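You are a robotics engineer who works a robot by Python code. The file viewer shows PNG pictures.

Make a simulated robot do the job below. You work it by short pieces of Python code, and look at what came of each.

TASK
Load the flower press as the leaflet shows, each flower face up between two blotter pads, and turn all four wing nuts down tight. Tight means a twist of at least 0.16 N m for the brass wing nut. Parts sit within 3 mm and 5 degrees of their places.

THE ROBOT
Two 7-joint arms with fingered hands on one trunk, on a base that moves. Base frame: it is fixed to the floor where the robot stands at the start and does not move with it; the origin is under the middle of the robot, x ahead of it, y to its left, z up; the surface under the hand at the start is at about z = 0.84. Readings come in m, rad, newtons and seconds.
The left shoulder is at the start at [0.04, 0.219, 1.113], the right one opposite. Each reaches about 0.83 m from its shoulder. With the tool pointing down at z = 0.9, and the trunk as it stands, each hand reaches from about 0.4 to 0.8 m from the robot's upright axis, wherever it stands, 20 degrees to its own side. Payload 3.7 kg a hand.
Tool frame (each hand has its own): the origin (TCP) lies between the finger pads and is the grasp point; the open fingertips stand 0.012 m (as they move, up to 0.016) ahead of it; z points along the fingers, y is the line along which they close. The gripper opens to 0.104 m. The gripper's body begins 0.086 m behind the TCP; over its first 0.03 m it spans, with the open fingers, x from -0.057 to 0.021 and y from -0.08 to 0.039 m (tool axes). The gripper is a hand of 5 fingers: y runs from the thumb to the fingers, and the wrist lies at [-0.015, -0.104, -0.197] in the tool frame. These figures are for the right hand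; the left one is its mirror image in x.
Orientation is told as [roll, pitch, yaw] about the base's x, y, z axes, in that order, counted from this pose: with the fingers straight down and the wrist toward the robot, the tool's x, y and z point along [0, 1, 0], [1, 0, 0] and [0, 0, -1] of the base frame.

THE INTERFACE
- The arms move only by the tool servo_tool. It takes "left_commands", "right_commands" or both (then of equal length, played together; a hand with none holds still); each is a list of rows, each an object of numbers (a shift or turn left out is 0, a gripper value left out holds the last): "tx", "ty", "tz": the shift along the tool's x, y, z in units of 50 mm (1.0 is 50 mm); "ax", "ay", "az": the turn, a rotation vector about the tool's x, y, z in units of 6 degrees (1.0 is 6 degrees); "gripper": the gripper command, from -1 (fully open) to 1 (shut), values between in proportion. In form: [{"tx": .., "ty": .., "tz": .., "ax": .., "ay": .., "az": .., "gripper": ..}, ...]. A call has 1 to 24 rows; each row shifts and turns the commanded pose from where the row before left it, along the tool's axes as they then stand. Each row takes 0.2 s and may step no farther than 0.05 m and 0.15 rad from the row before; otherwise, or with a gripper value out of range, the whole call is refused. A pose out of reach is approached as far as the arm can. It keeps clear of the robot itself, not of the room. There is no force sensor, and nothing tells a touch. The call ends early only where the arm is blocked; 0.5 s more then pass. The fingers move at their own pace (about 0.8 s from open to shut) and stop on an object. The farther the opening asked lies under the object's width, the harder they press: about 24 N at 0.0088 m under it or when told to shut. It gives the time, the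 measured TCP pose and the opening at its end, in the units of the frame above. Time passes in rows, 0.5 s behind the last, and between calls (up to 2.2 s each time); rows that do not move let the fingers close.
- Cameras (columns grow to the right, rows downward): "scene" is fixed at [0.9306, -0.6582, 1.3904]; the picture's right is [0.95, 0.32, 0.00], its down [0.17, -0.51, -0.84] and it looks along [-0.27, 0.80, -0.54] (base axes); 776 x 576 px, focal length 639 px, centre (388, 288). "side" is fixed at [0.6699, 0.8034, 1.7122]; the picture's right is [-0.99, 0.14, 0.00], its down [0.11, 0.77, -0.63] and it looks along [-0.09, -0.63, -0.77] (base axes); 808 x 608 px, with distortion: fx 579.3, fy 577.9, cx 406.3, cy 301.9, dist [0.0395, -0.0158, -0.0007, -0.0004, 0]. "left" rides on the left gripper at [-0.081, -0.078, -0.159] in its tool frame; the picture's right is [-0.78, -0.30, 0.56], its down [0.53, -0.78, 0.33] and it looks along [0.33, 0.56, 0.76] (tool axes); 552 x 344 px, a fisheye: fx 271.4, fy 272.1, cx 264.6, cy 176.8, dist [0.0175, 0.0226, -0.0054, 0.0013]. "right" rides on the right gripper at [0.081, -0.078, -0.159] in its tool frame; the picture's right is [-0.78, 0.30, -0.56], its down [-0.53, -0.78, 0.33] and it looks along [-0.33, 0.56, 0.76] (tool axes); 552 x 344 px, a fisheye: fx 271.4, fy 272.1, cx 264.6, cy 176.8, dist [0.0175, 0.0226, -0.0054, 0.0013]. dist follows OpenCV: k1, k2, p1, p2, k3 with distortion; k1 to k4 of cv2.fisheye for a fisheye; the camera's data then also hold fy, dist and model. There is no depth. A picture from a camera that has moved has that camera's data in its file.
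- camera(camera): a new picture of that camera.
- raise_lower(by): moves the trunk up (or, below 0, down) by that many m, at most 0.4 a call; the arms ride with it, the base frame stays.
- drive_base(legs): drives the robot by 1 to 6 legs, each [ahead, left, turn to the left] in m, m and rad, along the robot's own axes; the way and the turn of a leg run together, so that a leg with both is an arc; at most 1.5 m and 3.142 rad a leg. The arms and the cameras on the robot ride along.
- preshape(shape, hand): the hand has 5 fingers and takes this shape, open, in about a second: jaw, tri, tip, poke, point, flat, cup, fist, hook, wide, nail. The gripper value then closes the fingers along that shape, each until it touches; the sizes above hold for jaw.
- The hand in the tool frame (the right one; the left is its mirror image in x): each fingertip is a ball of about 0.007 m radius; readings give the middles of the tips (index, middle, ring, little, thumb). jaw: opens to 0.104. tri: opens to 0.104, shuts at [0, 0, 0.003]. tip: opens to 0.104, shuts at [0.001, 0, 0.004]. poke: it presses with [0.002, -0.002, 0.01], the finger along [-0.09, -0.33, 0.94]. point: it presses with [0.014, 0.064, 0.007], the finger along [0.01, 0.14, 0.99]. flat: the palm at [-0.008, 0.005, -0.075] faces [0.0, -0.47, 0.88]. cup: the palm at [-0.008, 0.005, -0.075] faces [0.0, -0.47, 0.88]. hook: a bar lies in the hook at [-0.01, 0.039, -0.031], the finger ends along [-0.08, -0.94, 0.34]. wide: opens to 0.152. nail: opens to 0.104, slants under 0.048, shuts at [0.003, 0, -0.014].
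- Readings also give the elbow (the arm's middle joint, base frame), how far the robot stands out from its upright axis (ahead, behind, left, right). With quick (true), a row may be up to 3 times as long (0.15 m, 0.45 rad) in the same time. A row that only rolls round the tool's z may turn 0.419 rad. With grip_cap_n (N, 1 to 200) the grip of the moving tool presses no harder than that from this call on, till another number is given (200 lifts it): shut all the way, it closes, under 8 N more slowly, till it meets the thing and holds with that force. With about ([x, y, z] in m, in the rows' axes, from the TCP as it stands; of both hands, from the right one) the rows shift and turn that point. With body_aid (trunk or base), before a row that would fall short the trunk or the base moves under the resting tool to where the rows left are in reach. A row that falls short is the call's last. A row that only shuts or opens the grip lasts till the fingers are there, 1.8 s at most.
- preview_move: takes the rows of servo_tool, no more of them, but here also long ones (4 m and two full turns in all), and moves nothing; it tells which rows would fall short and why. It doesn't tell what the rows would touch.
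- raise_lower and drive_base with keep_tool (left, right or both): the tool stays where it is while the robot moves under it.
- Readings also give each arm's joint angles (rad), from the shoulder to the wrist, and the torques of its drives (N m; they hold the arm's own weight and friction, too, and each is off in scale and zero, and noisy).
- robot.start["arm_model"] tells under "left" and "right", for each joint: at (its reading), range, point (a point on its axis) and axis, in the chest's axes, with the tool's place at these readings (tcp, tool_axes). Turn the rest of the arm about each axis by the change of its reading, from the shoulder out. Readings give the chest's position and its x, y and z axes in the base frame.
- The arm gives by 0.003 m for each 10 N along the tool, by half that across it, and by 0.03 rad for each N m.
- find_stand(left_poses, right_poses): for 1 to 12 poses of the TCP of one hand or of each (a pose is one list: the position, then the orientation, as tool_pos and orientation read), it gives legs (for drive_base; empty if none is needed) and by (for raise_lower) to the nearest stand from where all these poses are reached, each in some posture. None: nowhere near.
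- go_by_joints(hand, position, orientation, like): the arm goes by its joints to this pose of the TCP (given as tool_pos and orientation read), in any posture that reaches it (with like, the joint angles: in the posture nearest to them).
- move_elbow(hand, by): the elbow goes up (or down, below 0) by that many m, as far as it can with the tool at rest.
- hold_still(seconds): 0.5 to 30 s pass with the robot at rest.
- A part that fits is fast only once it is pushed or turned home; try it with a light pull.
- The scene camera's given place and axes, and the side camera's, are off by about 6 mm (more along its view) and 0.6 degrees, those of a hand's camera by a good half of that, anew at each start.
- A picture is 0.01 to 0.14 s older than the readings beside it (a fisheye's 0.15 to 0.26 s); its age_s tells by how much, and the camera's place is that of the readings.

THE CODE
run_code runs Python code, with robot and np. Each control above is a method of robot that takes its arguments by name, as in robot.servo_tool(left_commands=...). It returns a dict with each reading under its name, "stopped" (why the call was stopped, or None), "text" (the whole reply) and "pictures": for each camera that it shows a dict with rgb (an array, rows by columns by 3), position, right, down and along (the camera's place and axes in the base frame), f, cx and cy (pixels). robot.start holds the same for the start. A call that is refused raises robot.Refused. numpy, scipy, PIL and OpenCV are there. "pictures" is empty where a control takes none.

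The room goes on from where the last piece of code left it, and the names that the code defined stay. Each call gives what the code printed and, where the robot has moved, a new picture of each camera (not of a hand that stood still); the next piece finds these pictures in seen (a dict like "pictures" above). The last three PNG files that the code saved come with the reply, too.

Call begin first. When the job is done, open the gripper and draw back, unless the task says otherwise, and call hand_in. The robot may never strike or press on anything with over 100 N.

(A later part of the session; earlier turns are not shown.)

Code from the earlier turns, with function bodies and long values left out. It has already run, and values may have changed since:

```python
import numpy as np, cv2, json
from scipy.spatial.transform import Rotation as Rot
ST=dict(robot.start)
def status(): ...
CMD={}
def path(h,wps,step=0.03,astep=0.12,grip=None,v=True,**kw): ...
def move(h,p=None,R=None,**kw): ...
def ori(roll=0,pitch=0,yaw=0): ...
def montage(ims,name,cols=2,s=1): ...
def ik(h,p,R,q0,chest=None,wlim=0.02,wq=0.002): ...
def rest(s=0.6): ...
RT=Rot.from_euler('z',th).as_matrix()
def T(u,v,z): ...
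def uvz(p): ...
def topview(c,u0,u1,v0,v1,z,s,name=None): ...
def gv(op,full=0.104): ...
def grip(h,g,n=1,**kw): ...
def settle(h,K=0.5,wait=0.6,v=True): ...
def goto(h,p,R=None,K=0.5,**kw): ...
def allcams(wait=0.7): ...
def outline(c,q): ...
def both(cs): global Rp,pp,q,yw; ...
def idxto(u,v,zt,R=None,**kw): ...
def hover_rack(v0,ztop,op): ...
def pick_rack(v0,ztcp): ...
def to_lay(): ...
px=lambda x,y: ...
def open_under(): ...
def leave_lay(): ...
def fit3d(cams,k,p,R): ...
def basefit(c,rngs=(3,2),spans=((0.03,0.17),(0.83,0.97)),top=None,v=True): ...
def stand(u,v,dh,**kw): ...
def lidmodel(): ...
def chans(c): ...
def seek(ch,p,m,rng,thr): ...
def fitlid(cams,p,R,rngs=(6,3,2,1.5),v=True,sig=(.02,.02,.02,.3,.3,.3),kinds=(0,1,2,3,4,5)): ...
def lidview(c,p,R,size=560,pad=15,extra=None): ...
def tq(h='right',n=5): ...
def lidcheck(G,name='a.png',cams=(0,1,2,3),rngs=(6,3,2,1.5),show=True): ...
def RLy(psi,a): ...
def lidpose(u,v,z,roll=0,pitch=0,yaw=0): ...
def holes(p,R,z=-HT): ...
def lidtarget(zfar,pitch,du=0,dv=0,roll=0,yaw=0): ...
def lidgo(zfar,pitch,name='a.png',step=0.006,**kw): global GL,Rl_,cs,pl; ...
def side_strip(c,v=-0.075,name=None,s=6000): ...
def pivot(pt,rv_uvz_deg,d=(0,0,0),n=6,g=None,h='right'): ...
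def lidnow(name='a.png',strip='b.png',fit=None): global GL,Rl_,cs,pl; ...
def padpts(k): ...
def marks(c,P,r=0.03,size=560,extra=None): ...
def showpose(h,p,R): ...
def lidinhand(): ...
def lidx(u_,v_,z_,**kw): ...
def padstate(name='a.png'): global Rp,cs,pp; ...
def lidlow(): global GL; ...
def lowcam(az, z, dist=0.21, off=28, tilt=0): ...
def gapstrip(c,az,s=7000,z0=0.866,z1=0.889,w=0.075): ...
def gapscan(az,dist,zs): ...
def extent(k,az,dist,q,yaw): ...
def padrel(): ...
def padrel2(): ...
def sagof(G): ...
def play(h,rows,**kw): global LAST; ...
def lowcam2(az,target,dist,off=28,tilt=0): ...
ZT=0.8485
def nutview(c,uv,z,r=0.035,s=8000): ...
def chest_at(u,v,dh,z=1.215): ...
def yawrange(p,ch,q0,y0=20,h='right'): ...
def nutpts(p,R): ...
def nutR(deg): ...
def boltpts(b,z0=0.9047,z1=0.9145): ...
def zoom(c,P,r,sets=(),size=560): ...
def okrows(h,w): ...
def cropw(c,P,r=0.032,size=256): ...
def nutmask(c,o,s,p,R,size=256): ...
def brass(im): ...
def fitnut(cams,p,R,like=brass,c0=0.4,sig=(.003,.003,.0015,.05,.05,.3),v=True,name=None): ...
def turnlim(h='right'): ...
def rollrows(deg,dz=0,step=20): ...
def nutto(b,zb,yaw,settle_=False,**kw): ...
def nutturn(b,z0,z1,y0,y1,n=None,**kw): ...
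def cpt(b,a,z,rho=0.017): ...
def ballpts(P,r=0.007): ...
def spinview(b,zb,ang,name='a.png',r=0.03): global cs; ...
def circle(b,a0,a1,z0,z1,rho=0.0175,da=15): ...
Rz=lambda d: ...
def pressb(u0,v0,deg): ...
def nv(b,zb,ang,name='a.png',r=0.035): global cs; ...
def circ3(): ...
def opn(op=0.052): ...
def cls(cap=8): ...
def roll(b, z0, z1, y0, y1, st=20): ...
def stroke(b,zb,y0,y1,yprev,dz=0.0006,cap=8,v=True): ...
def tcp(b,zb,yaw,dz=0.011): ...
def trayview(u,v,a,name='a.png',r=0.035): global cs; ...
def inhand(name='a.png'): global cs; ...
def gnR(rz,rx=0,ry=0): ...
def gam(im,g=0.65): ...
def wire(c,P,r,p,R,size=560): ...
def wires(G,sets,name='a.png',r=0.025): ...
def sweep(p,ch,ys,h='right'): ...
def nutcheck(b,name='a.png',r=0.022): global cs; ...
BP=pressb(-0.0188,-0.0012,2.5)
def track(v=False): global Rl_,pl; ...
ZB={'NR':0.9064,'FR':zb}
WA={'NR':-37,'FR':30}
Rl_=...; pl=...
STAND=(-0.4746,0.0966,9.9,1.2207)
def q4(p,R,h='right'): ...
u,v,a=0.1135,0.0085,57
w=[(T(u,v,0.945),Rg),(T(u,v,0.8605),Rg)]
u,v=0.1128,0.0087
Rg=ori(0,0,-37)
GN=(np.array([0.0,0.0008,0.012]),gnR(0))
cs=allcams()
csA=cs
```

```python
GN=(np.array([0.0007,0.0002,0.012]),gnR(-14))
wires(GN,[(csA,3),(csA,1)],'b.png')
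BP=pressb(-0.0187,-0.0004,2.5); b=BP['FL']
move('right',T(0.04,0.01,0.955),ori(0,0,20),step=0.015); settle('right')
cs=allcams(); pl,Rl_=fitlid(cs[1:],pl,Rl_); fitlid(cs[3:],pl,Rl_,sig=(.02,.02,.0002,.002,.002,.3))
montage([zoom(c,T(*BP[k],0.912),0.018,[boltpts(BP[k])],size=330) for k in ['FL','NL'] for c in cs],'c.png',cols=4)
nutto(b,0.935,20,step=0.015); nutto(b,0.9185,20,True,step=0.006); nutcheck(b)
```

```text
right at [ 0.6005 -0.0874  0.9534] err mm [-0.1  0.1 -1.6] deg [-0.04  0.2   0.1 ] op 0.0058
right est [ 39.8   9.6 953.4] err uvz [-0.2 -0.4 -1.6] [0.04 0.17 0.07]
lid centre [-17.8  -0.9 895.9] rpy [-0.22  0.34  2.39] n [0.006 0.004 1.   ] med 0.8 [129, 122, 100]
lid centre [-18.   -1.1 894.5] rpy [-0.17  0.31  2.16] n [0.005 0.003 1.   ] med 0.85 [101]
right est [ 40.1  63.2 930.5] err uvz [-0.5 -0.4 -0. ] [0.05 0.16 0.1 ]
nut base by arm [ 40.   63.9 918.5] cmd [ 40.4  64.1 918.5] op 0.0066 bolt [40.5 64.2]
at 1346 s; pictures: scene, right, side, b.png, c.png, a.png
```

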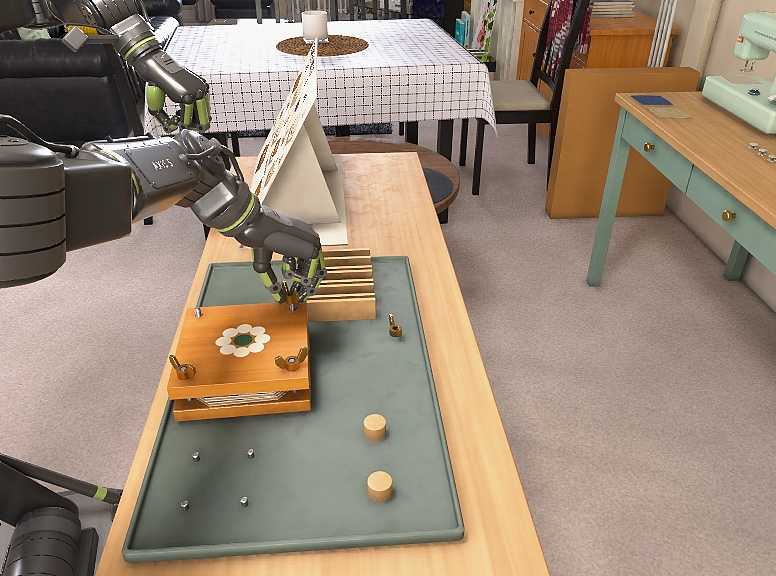

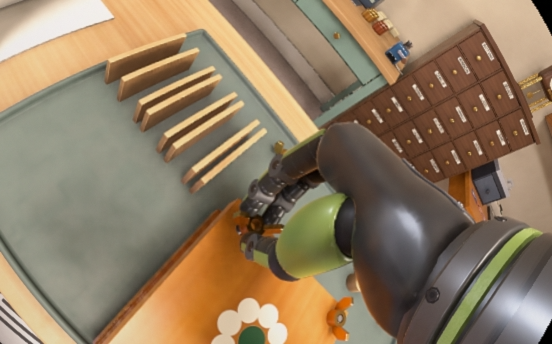

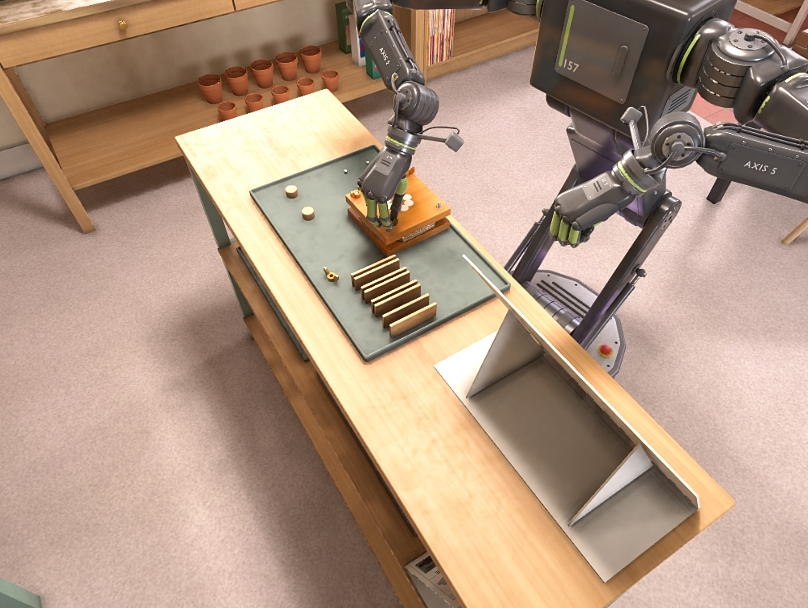

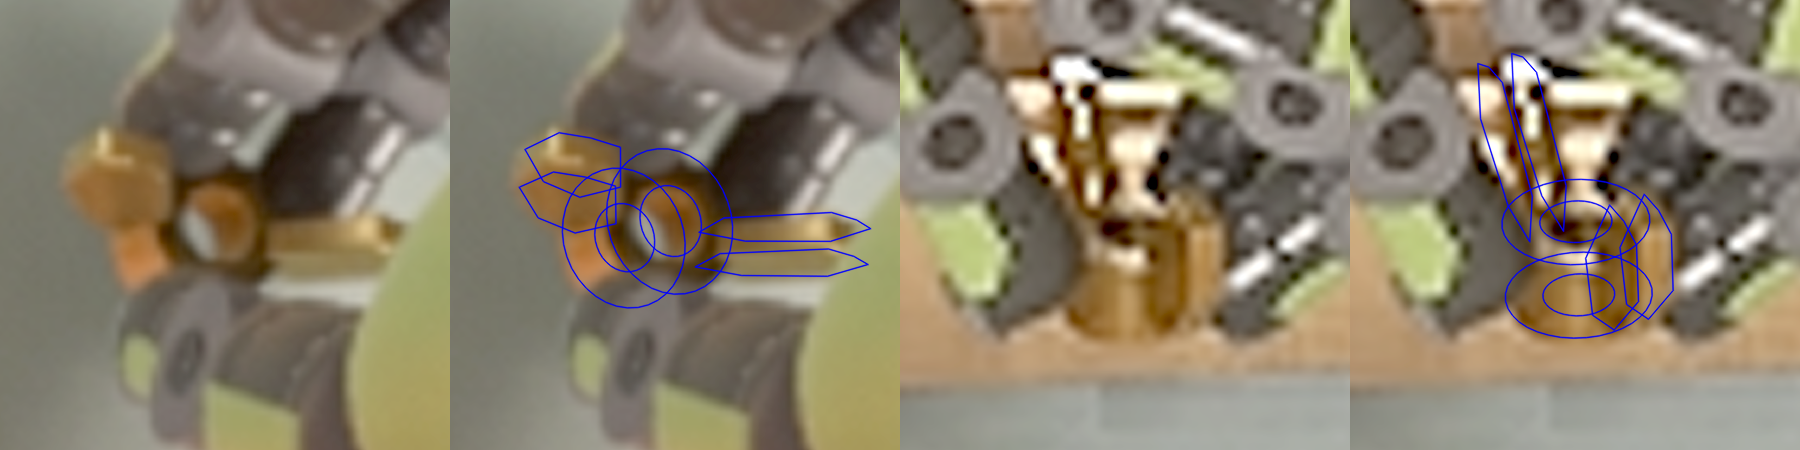

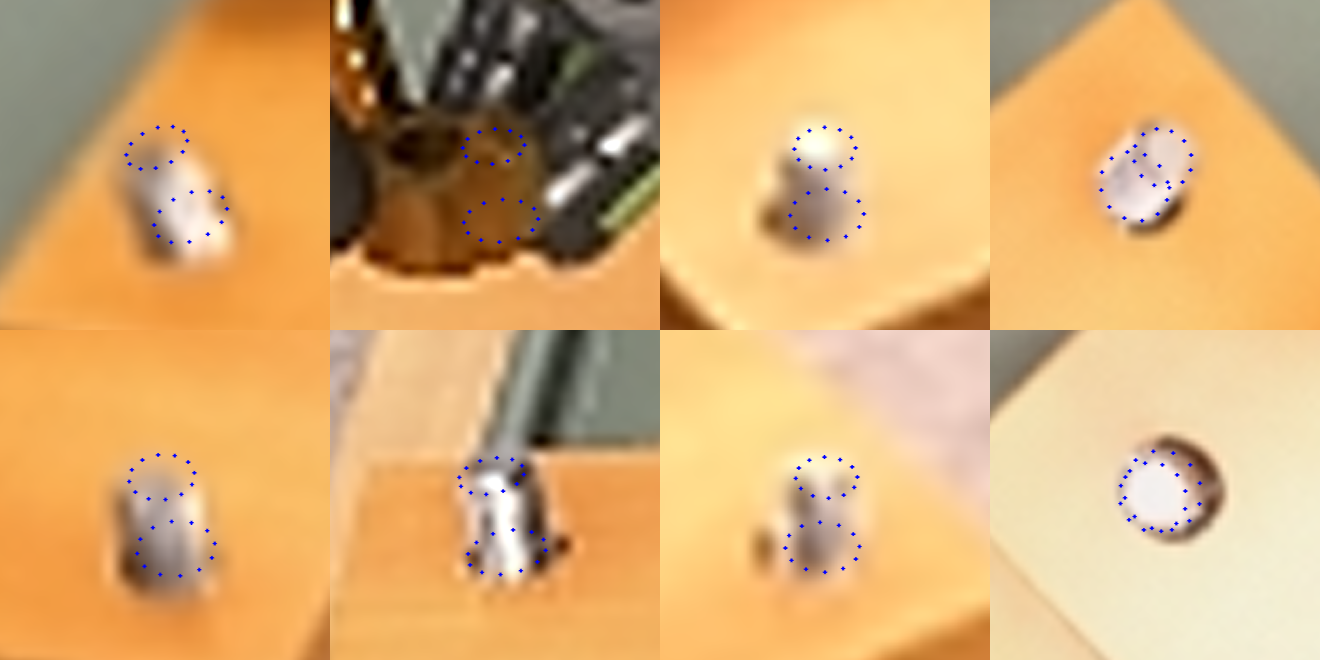

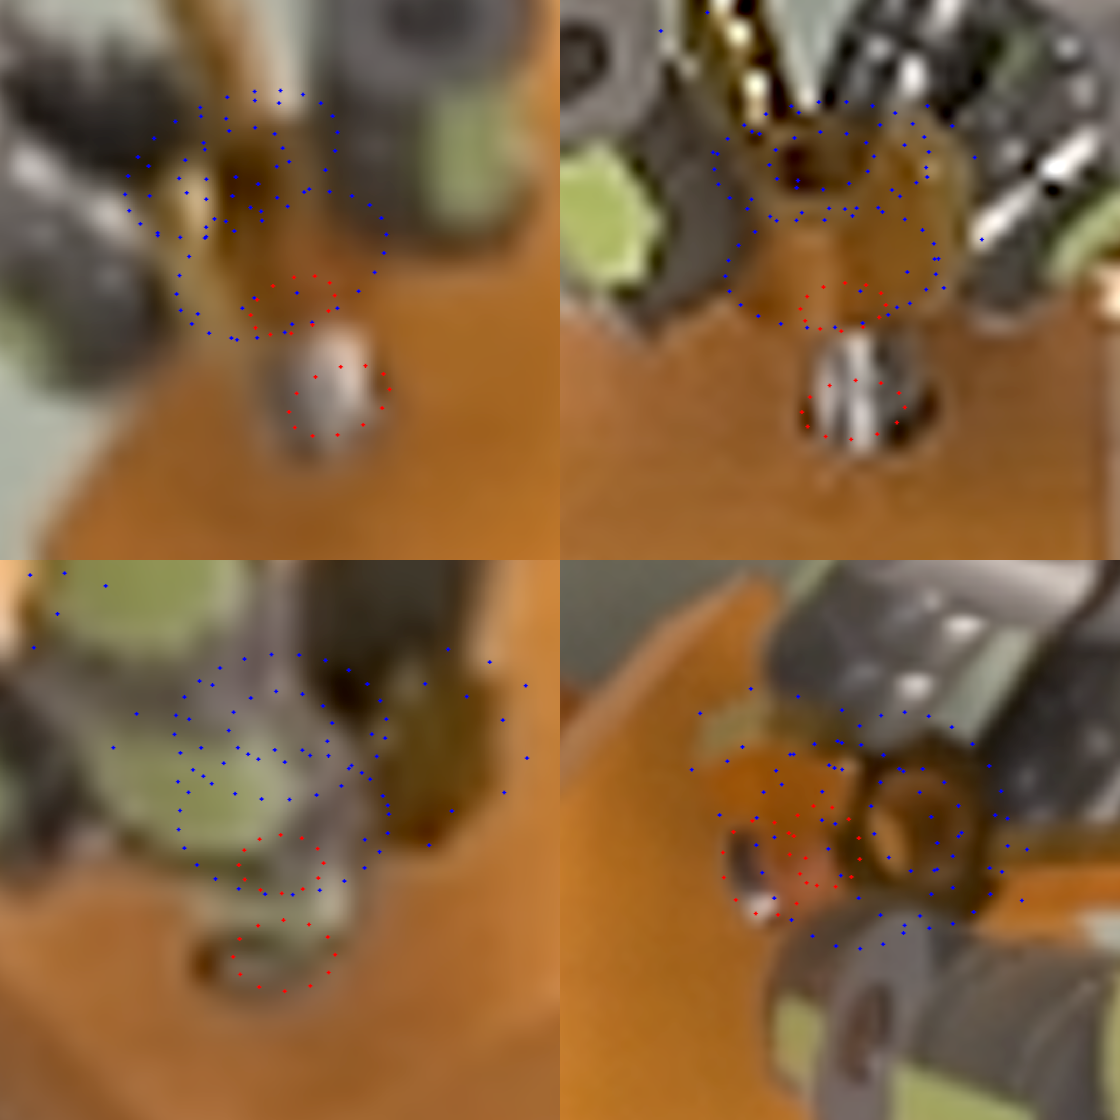

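```python
b=BP['FL']+[0.0005,0]
nutto(b,0.921,20); nutturn(b,0.921,0.921,20,120); settle('right',0.6); nutto(b,0.918,120,True,step=0.004); nutcheck(b,'b.png')
```

```text
right est [ 41.8  64.1 932.8] err uvz [ 0.  -0.3 -0.2] [ 0.33 -0.1  -0.26]
right est [ 42.   64.9 929.8] err uvz [ 0.3  0.5 -0.2] [-0.2  -0.02 -0.16]
nut base by arm [ 41.3  64.7 917.8] cmd [ 41.1  64.4 917.9] op 0.0067 bolt [41.  64.2]
at 1353 s; pictures: scene, right, side, b.png
```

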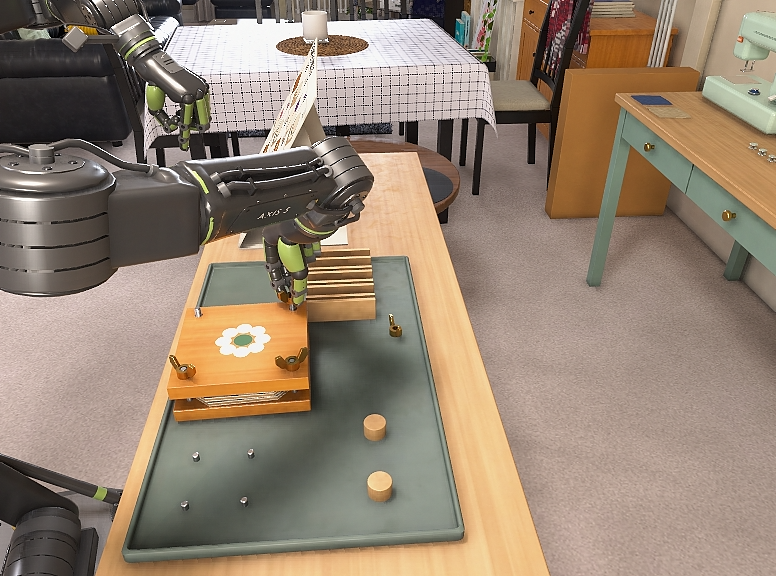

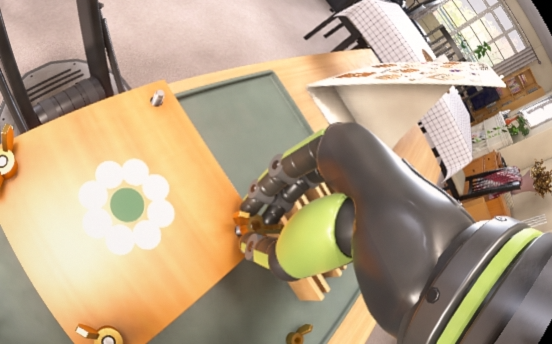

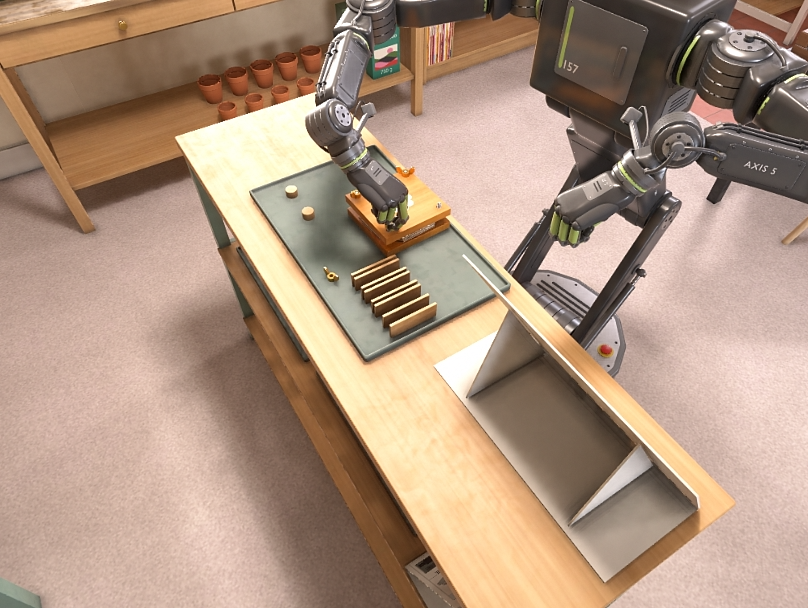

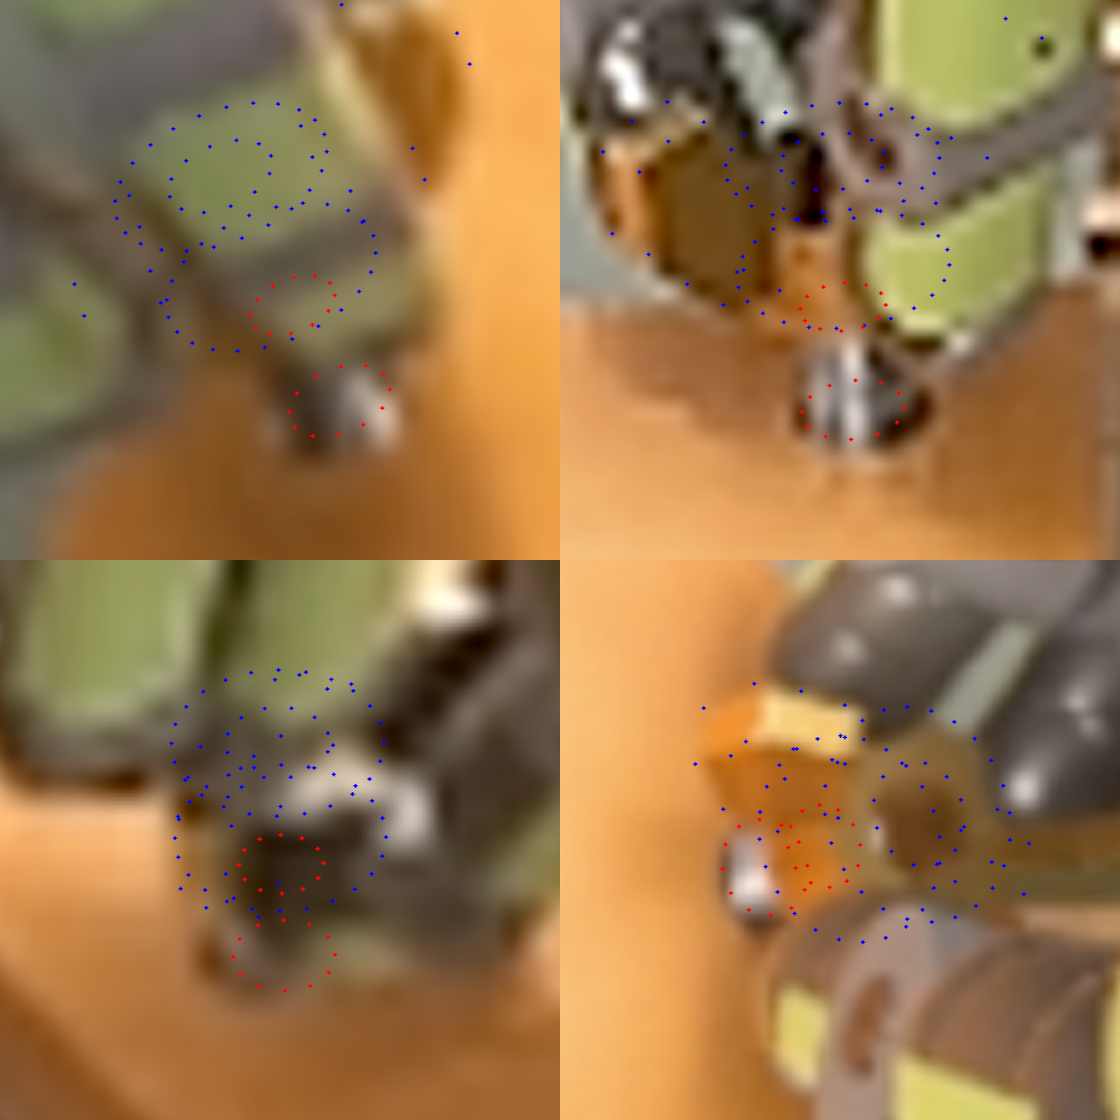

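```python
nutto(b,0.9155,120); nutto(b,0.9118,120,step=0.002); nutcheck(b,'a.png'); print(circ3(),ST['right_joint torques'])
```

```text
nut base by arm [ 41.1  64.7 911.1] cmd [ 41.   64.2 911.8] op 0.0068 bolt [41.  64.2]
(array([ 0.4, -0.8]), np.float64(13.3), [[9.1, 9.3, 4.6], [-8.8, 8.8, 4.3], [-0.2, -14.1, 3.1]]) [17.6, 0.81, 5.85, 0.53, 0.91, -0.33, 0.09]
at 1355 s; pictures: scene, right, side, a.png
```

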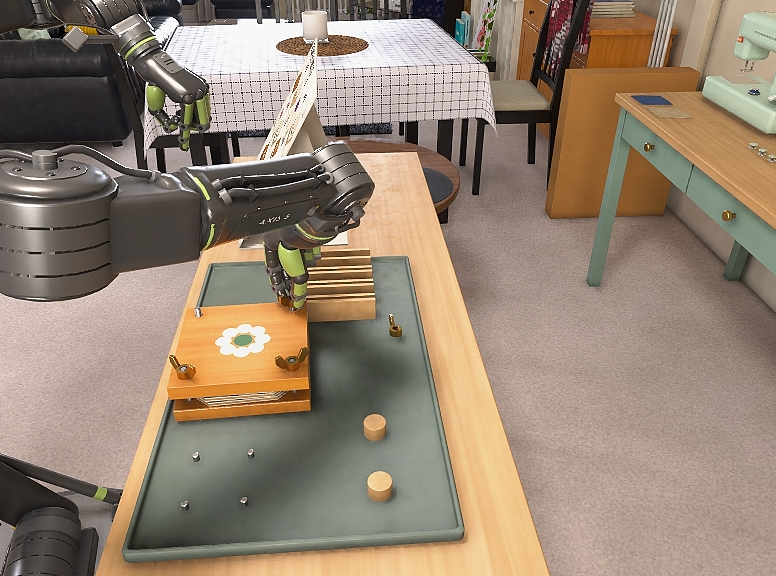

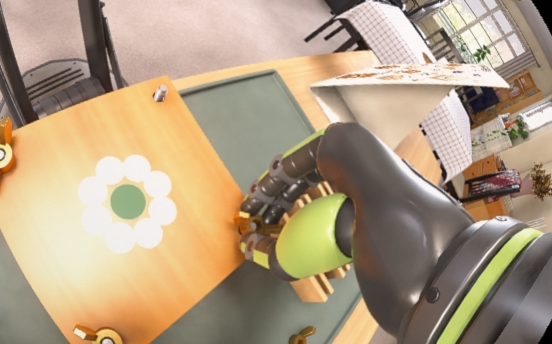

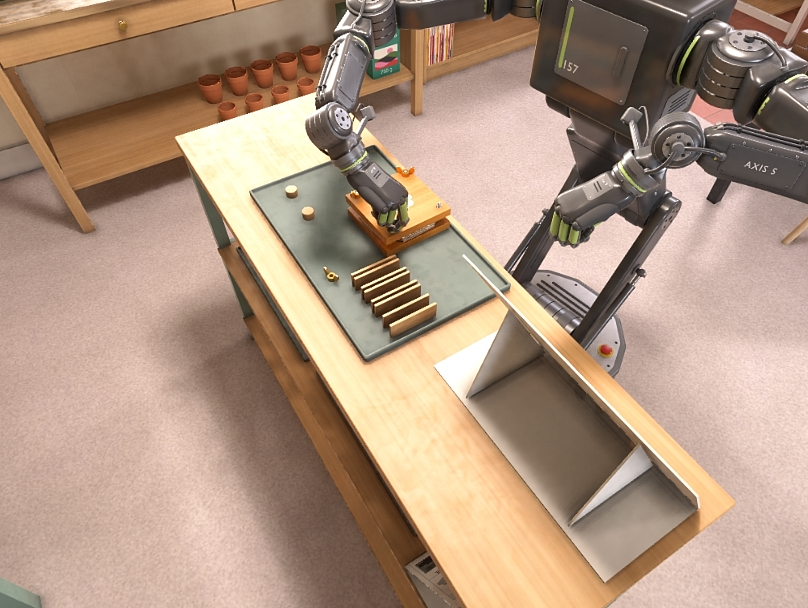

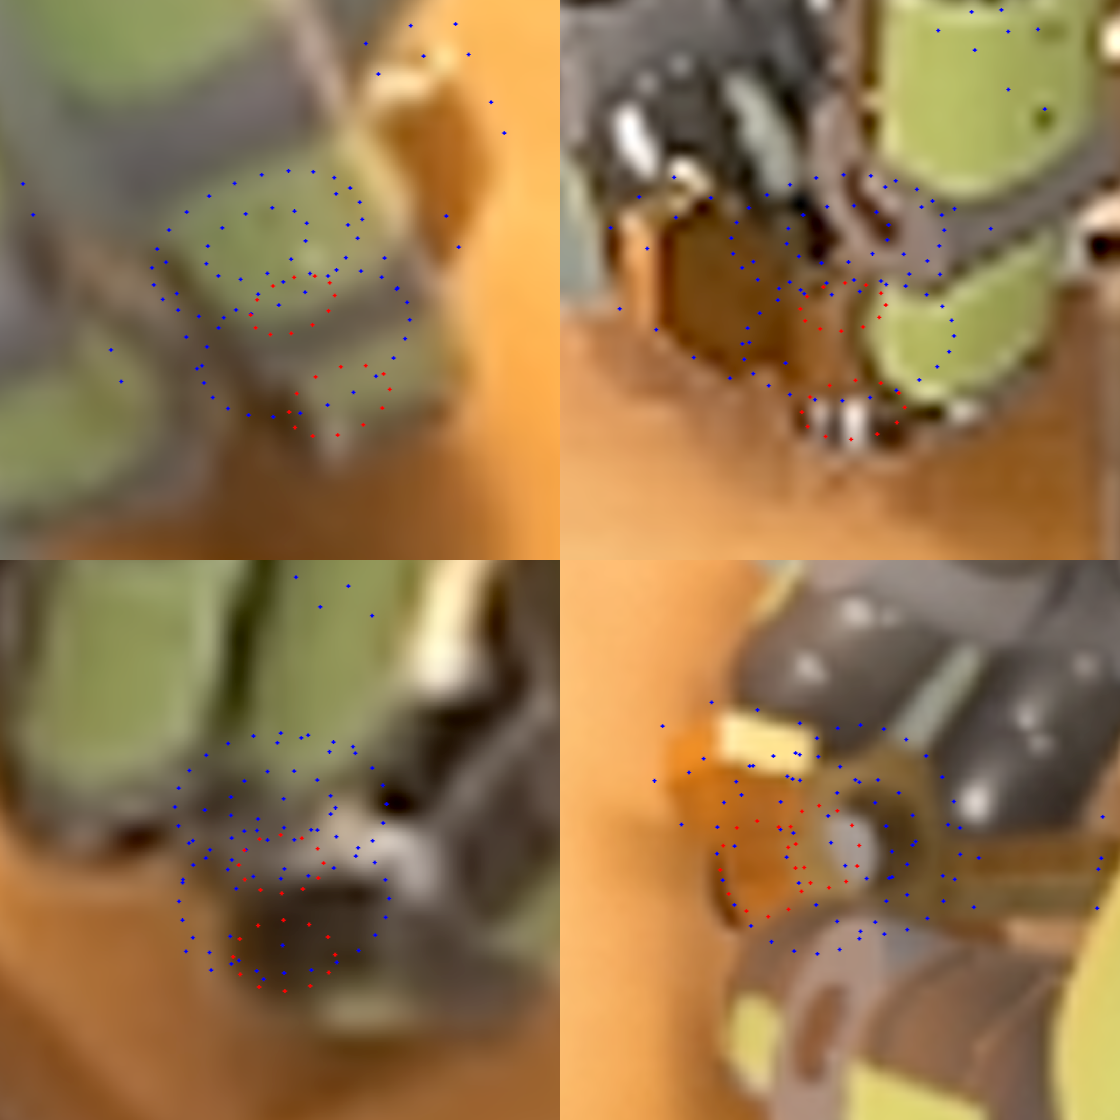

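```python
def track(v=False):
    global pl,Rl_
    c=allcams(0)[1:]; p0,R0=pl,Rl_; pl,Rl_=fitlid(c,pl,Rl_,v=False); e=np.degrees(Rot.from_matrix(RT.T@Rl_).as_euler('xyz'))
    d=np.degrees(Rot.from_matrix(Rl_@R0.T).magnitude()); print('  lid',(uvz(pl)*1e3).round(1),e.round(1))
    return d<2.0 and np.linalg.norm(pl-p0)<0.004
nutto(b,0.9102,120); nutturn(b,0.9102,0.9098,120,75); print(circ3(),ST['right_joint torques'])
if track():
    nutturn(b,0.9098,0.9092,75,-70); print(circ3(),ST['right_joint torques']); opn(); track()
    zb=0.9108; roll(b,zb,zb,-70,10); settle('right',0.5); move('right',*tcp(b,zb,10),v=False); nv(b,zb,35)
```

```text
(array([-0.6,  0.2]), np.float64(13.3), [[9.1, 9.3, 4.6], [-8.3, 11.1, 3.9], [-0.8, -13.1, 1.7]]) [13.48, -0.16, 4.36, 0.56, 0.13, 0.27, -0.04]
  lid [-17.1  -1.7 896.4] [-0.4  0.3  1.8]
(array([ 0.2, -0.1]), np.float64(13.0), [[9.1, 9.3, 4.6], [-8.0, 10.0, 3.8], [-1.1, -13.0, 2.9]]) [15.08, 0.09, 3.54, 1.66, 0.59, -0.88, -0.18]
  lid [-17.8  -1.2 896. ] [-0.5  0.1  2.1]
right est [ 40.2  63.2 921.4] err uvz [-0.1 -1.   0.2] [ 0.09 -0.13  0.2 ]
tips [[30.1, 12.2, 6.9], [32.4, -2.7, 6.0], [-3.8, -28.0, 65.0], [-2.5, -37.1, 71.9], [-34.6, -6.8, 7.0]]
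at 1366 s; pictures: scene, right, side, a.png
```

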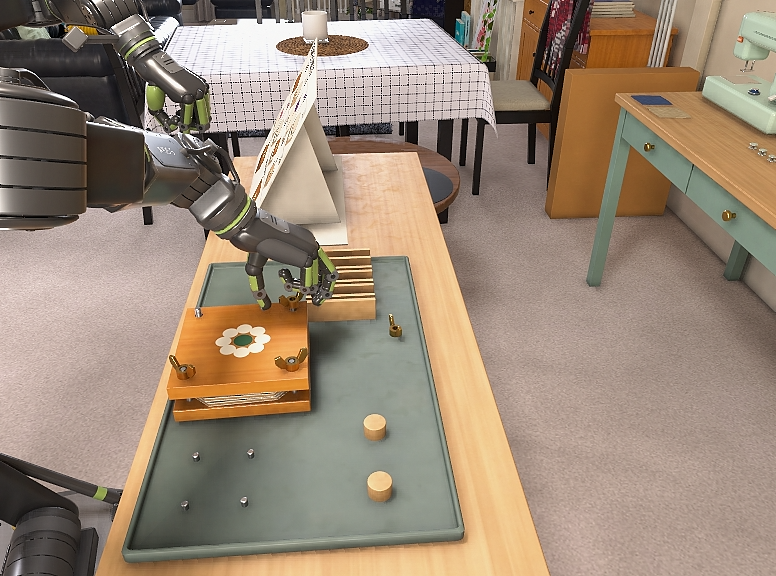

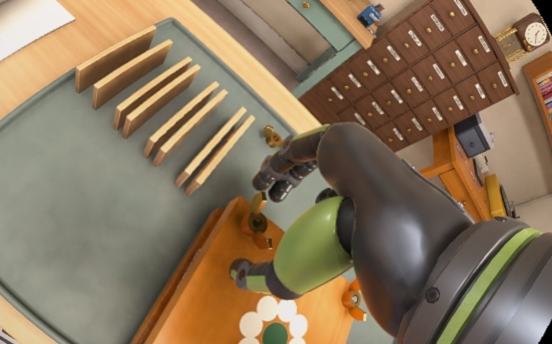

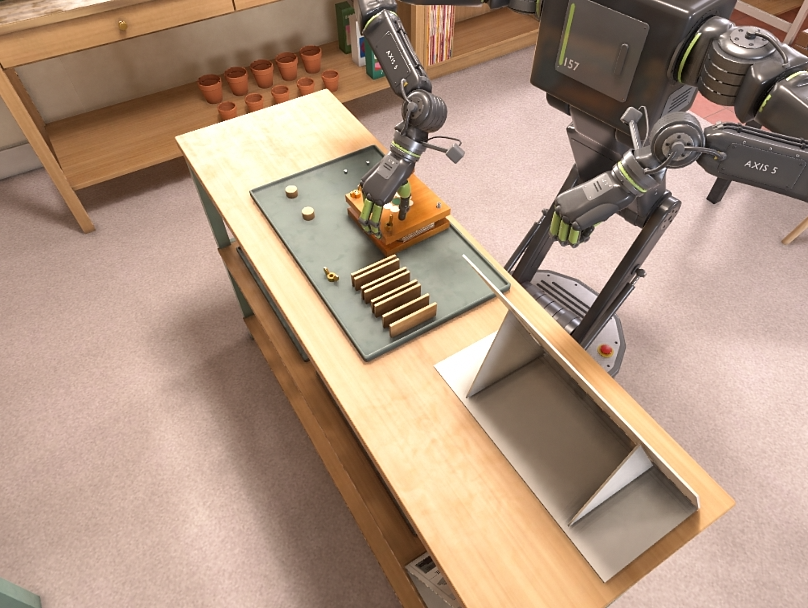

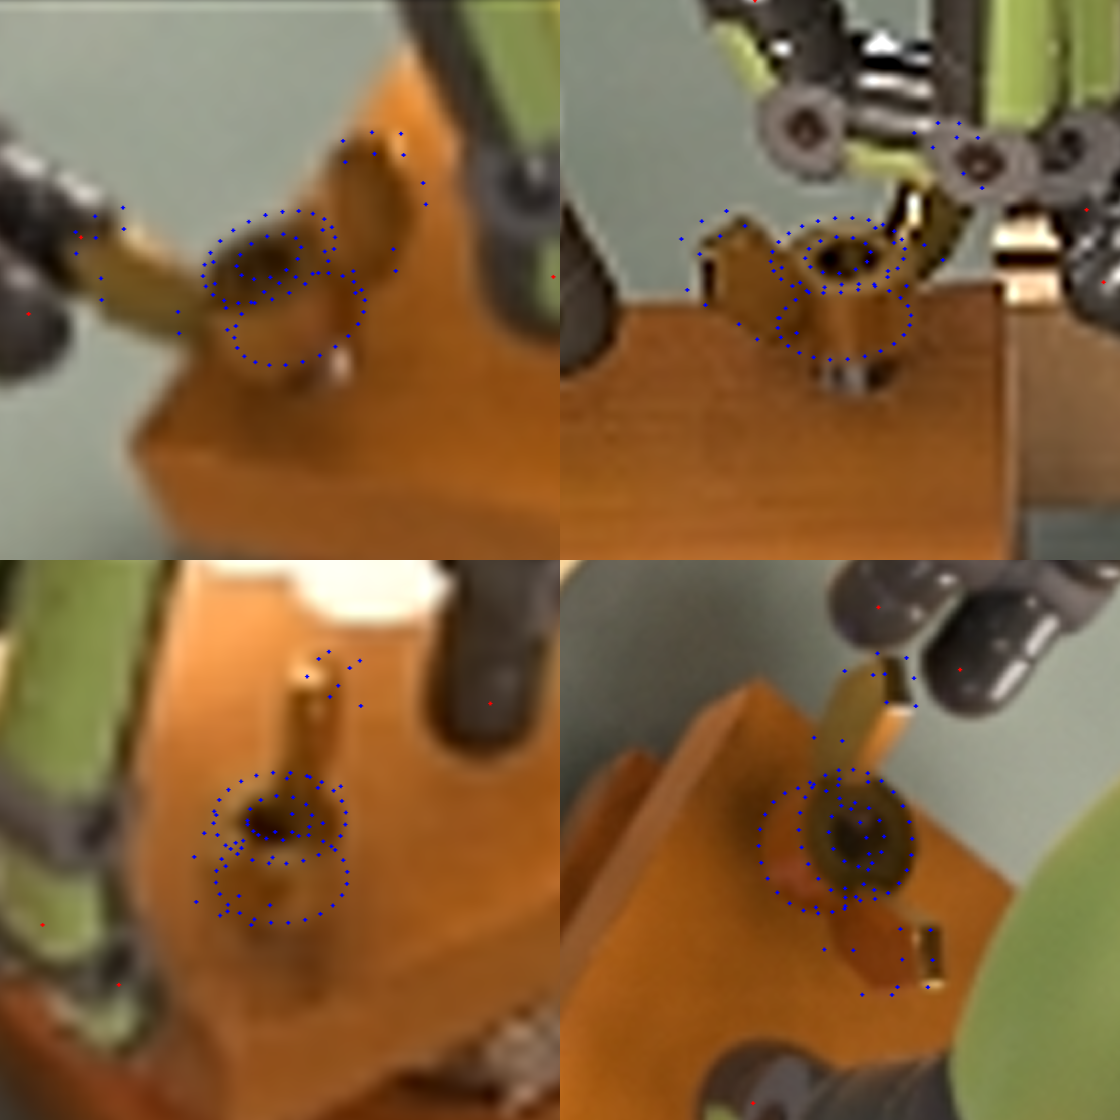

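```python
b=BP['FL']+[0.0005,-0.0004]; zb=0.9105; yp=10
for k in range(4):
    if not stroke(b,zb,121,-70,yp): break
    yp=-70; zb-=0.00062
    if not track(): break
roll(b,zb,zb,-70,10); settle('right',0.5); move('right',*tcp(b,zb,10),v=False); nv(b,zb,39); print(zb)
```

```text
right est [ 40.9  63.9 921.1] err uvz [-0.1  0.1 -0.4] [ 0.01  0.09 -0.2 ]
op 0.0093 0.0093 tq [-0.64, -1.14, 0.02] [[6.9, 8.9, 4.0], [-8.8, 9.3, 4.4], [1.1, -15.0, 3.6]]
  lid [-18.5  -1.2 896.5] [-0.6  0.4  2.9]
right est [ 41.   63.9 921. ] err uvz [0.  0.  0.1] [ 0.03 -0.08 -0.14]
op 0.0064 0.0071 tq [-0.25, -1.53, -0.03] [[8.4, 8.6, 4.1], [-9.1, 10.3, 3.9], [-0.2, -12.5, 2.9]]
  lid [-18.3  -1.3 896.3] [-0.6  0.3  2.6]
right est [ 41.2  63.5 921.7] err uvz [ 0.2 -0.4  1.4] [-0.17 -0.05  0.31]
op 0.009 0.0084 tq [-0.03, -0.72, 0.0] [[9.4, 8.4, 3.3], [-8.9, 10.0, 3.5], [0.7, -13.9, 2.9]]
  lid [-18.6  -1.  896.4] [-0.6  0.2  2.9]
right est [ 40.   64.2 920.9] err uvz [-1.1  0.3  1.3] [0.03 0.11 0.  ]
op 0.008 0.0083 tq [-0.01, -1.21, 0.01] [[9.1, 9.0, 3.7], [-8.6, 11.1, 4.0], [-0.4, -14.1, 3.0]]
  lid [-18.3  -1.3 896.4] [-0.6  0.3  2.6]
right est [ 41.8  64.2 921.5] err uvz [0.8 0.3 2.5] [-0.11  0.08 -0.06]
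tips [[31.4, 14.0, 7.4], [34.7, -2.4, 7.2], [-2.2, -25.0, 66.4], [-1.0, -37.8, 74.1], [-33.2, -5.6, 8.8]]
0.9080200000000002
at 1416 s; pictures: scene, side, a.png
```

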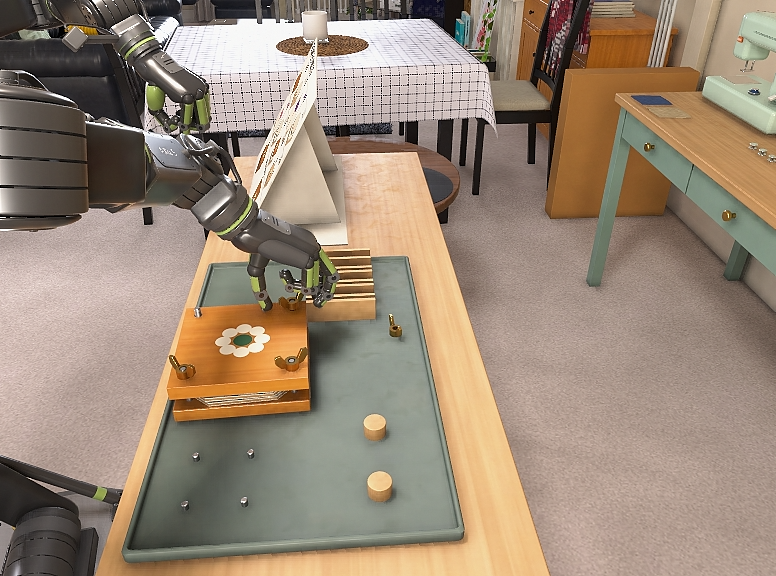

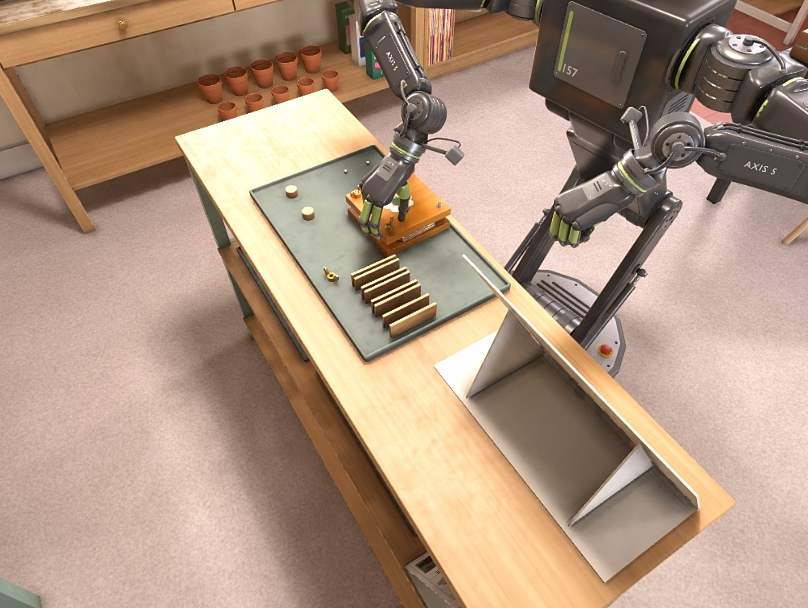

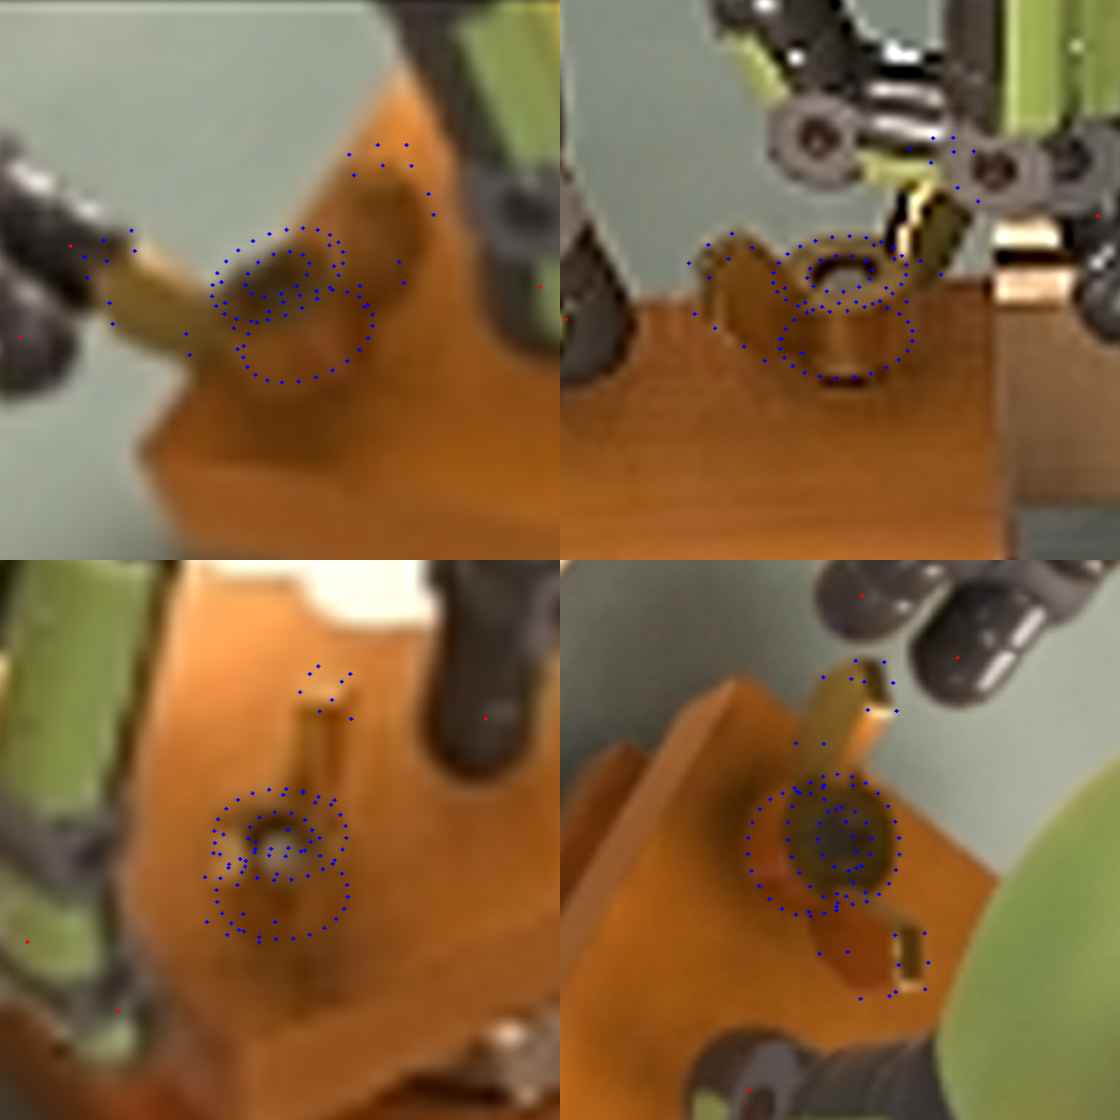

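```python
yp=10; okk=True
for k in range(3):
    if not stroke(b,zb,121,-70,yp): okk=False; break
    yp=-70; zb-=0.00062
    if not track(): okk=False; break
ZB['FL']=zb; WA['FL']=39
if okk:
    move('right',*tcp(b,0.945,-70),step=0.015); move('right',T(0.11,0.04,0.96),ori(0,0,0),step=0.02); settle('right',0.5); nv(b,zb,39,'b.png')
    u,v,a=0.1805,0.0718,106.5; Rg=ori(0,0,14)
    w=[(T(u,v,0.93),Rg),(T(u,v,0.8605),Rg)]
    if okrows('right',w):
        grip('right',gv(0.024)); path('right',w[:1],step=0.015); goto('right',T(u,v,0.885),Rg,step=0.01)
        trayview(u,v,a,r=0.05); p1,R1=fitnut([cs[3]],T(u,v,ZT),nutR(a))
```

```text
right est [ 40.6  63.8 920.3] err uvz [-0.5 -0.1  1.3] [ 0.03 -0.05  0.08]
op 0.0075 0.0075 tq [0.22, -1.53, -0.03] [[9.0, 9.6, 2.7], [-8.9, 10.9, 3.8], [1.1, -13.2, 3.1]]
  lid [-18.2  -1.2 896.1] [-0.6  0.4  2.4]
right est [ 39.5  63.7 919. ] err uvz [-1.6 -0.2  0.6] [ 0.21 -0.03  0.18]
op 0.0109 0.0105 tq [0.42, -1.32, -0.08] [[9.4, 10.0, 3.9], [-9.1, 11.0, 3.0], [0.7, -11.7, 3.1]]
  lid [-17.3  -1.8 896.2] [-0.6  0.3  1.6]
right est [ 42.5  63.8 917.8] err uvz [ 1.5 -0.1  0. ] [ 0.02  0.13 -0.12]
op 0.0071 0.0054 tq [1.18, -0.96, -0.07] [[9.5, 6.0, 4.3], [-8.0, 13.3, 4.1], [-1.1, -13.8, 3.2]]
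  lid [-17.8  -1.6 896.1] [-0.5  0.4  1.7]
right at [ 0.5805 -0.0368  0.9562] err mm [0.4 0.9 0.2] deg [-0.17 -0.24  0.15] op 0.0527
right at [ 0.6536 -0.0318  0.9622] err mm [0.8 0.3 2.2] deg [ 0.08 -0.47  0.5 ] op 0.0527
right est [111.4  40.5 962.3] err uvz [1.4 0.5 2.3] [-0.07 -0.37  0.37]
tips [[103.6, -14.5, 51.6], [102.5, -32.7, 52.0], [62.7, -48.4, 111.6], [62.5, -59.1, 118.0], [35.8, -23.1, 53.1]]
opening 0.0219 [ 0.0074  0.0185  0.0042 -0.0092  0.019   0.0045 -0.0251 -0.0074 -0.0554 -0.0358 -0.0076 -0.0618  0.0001 -0.0179  0.0026]
right at [0.7041 0.0259 0.9294] err mm [-0.7  0.7 -0.6] deg [ 0.08 -0.01  0.08] op 0.0232
right est [180.2  72.  885.7] err uvz [-0.3  0.2  0.7] [-0.1  -0.02 -0.05]
tips [[15.9, 11.9, 32.9], [19.9, -4.3, 32.1], [-19.8, -6.2, 34.5]]
nut [179.6  71.9 848.8] rpy [  1.    0.1 107.3] axis [0.016 0.006 1.   ] score 42.6
at 1461 s; pictures: scene, right, side, b.png, a.png
```

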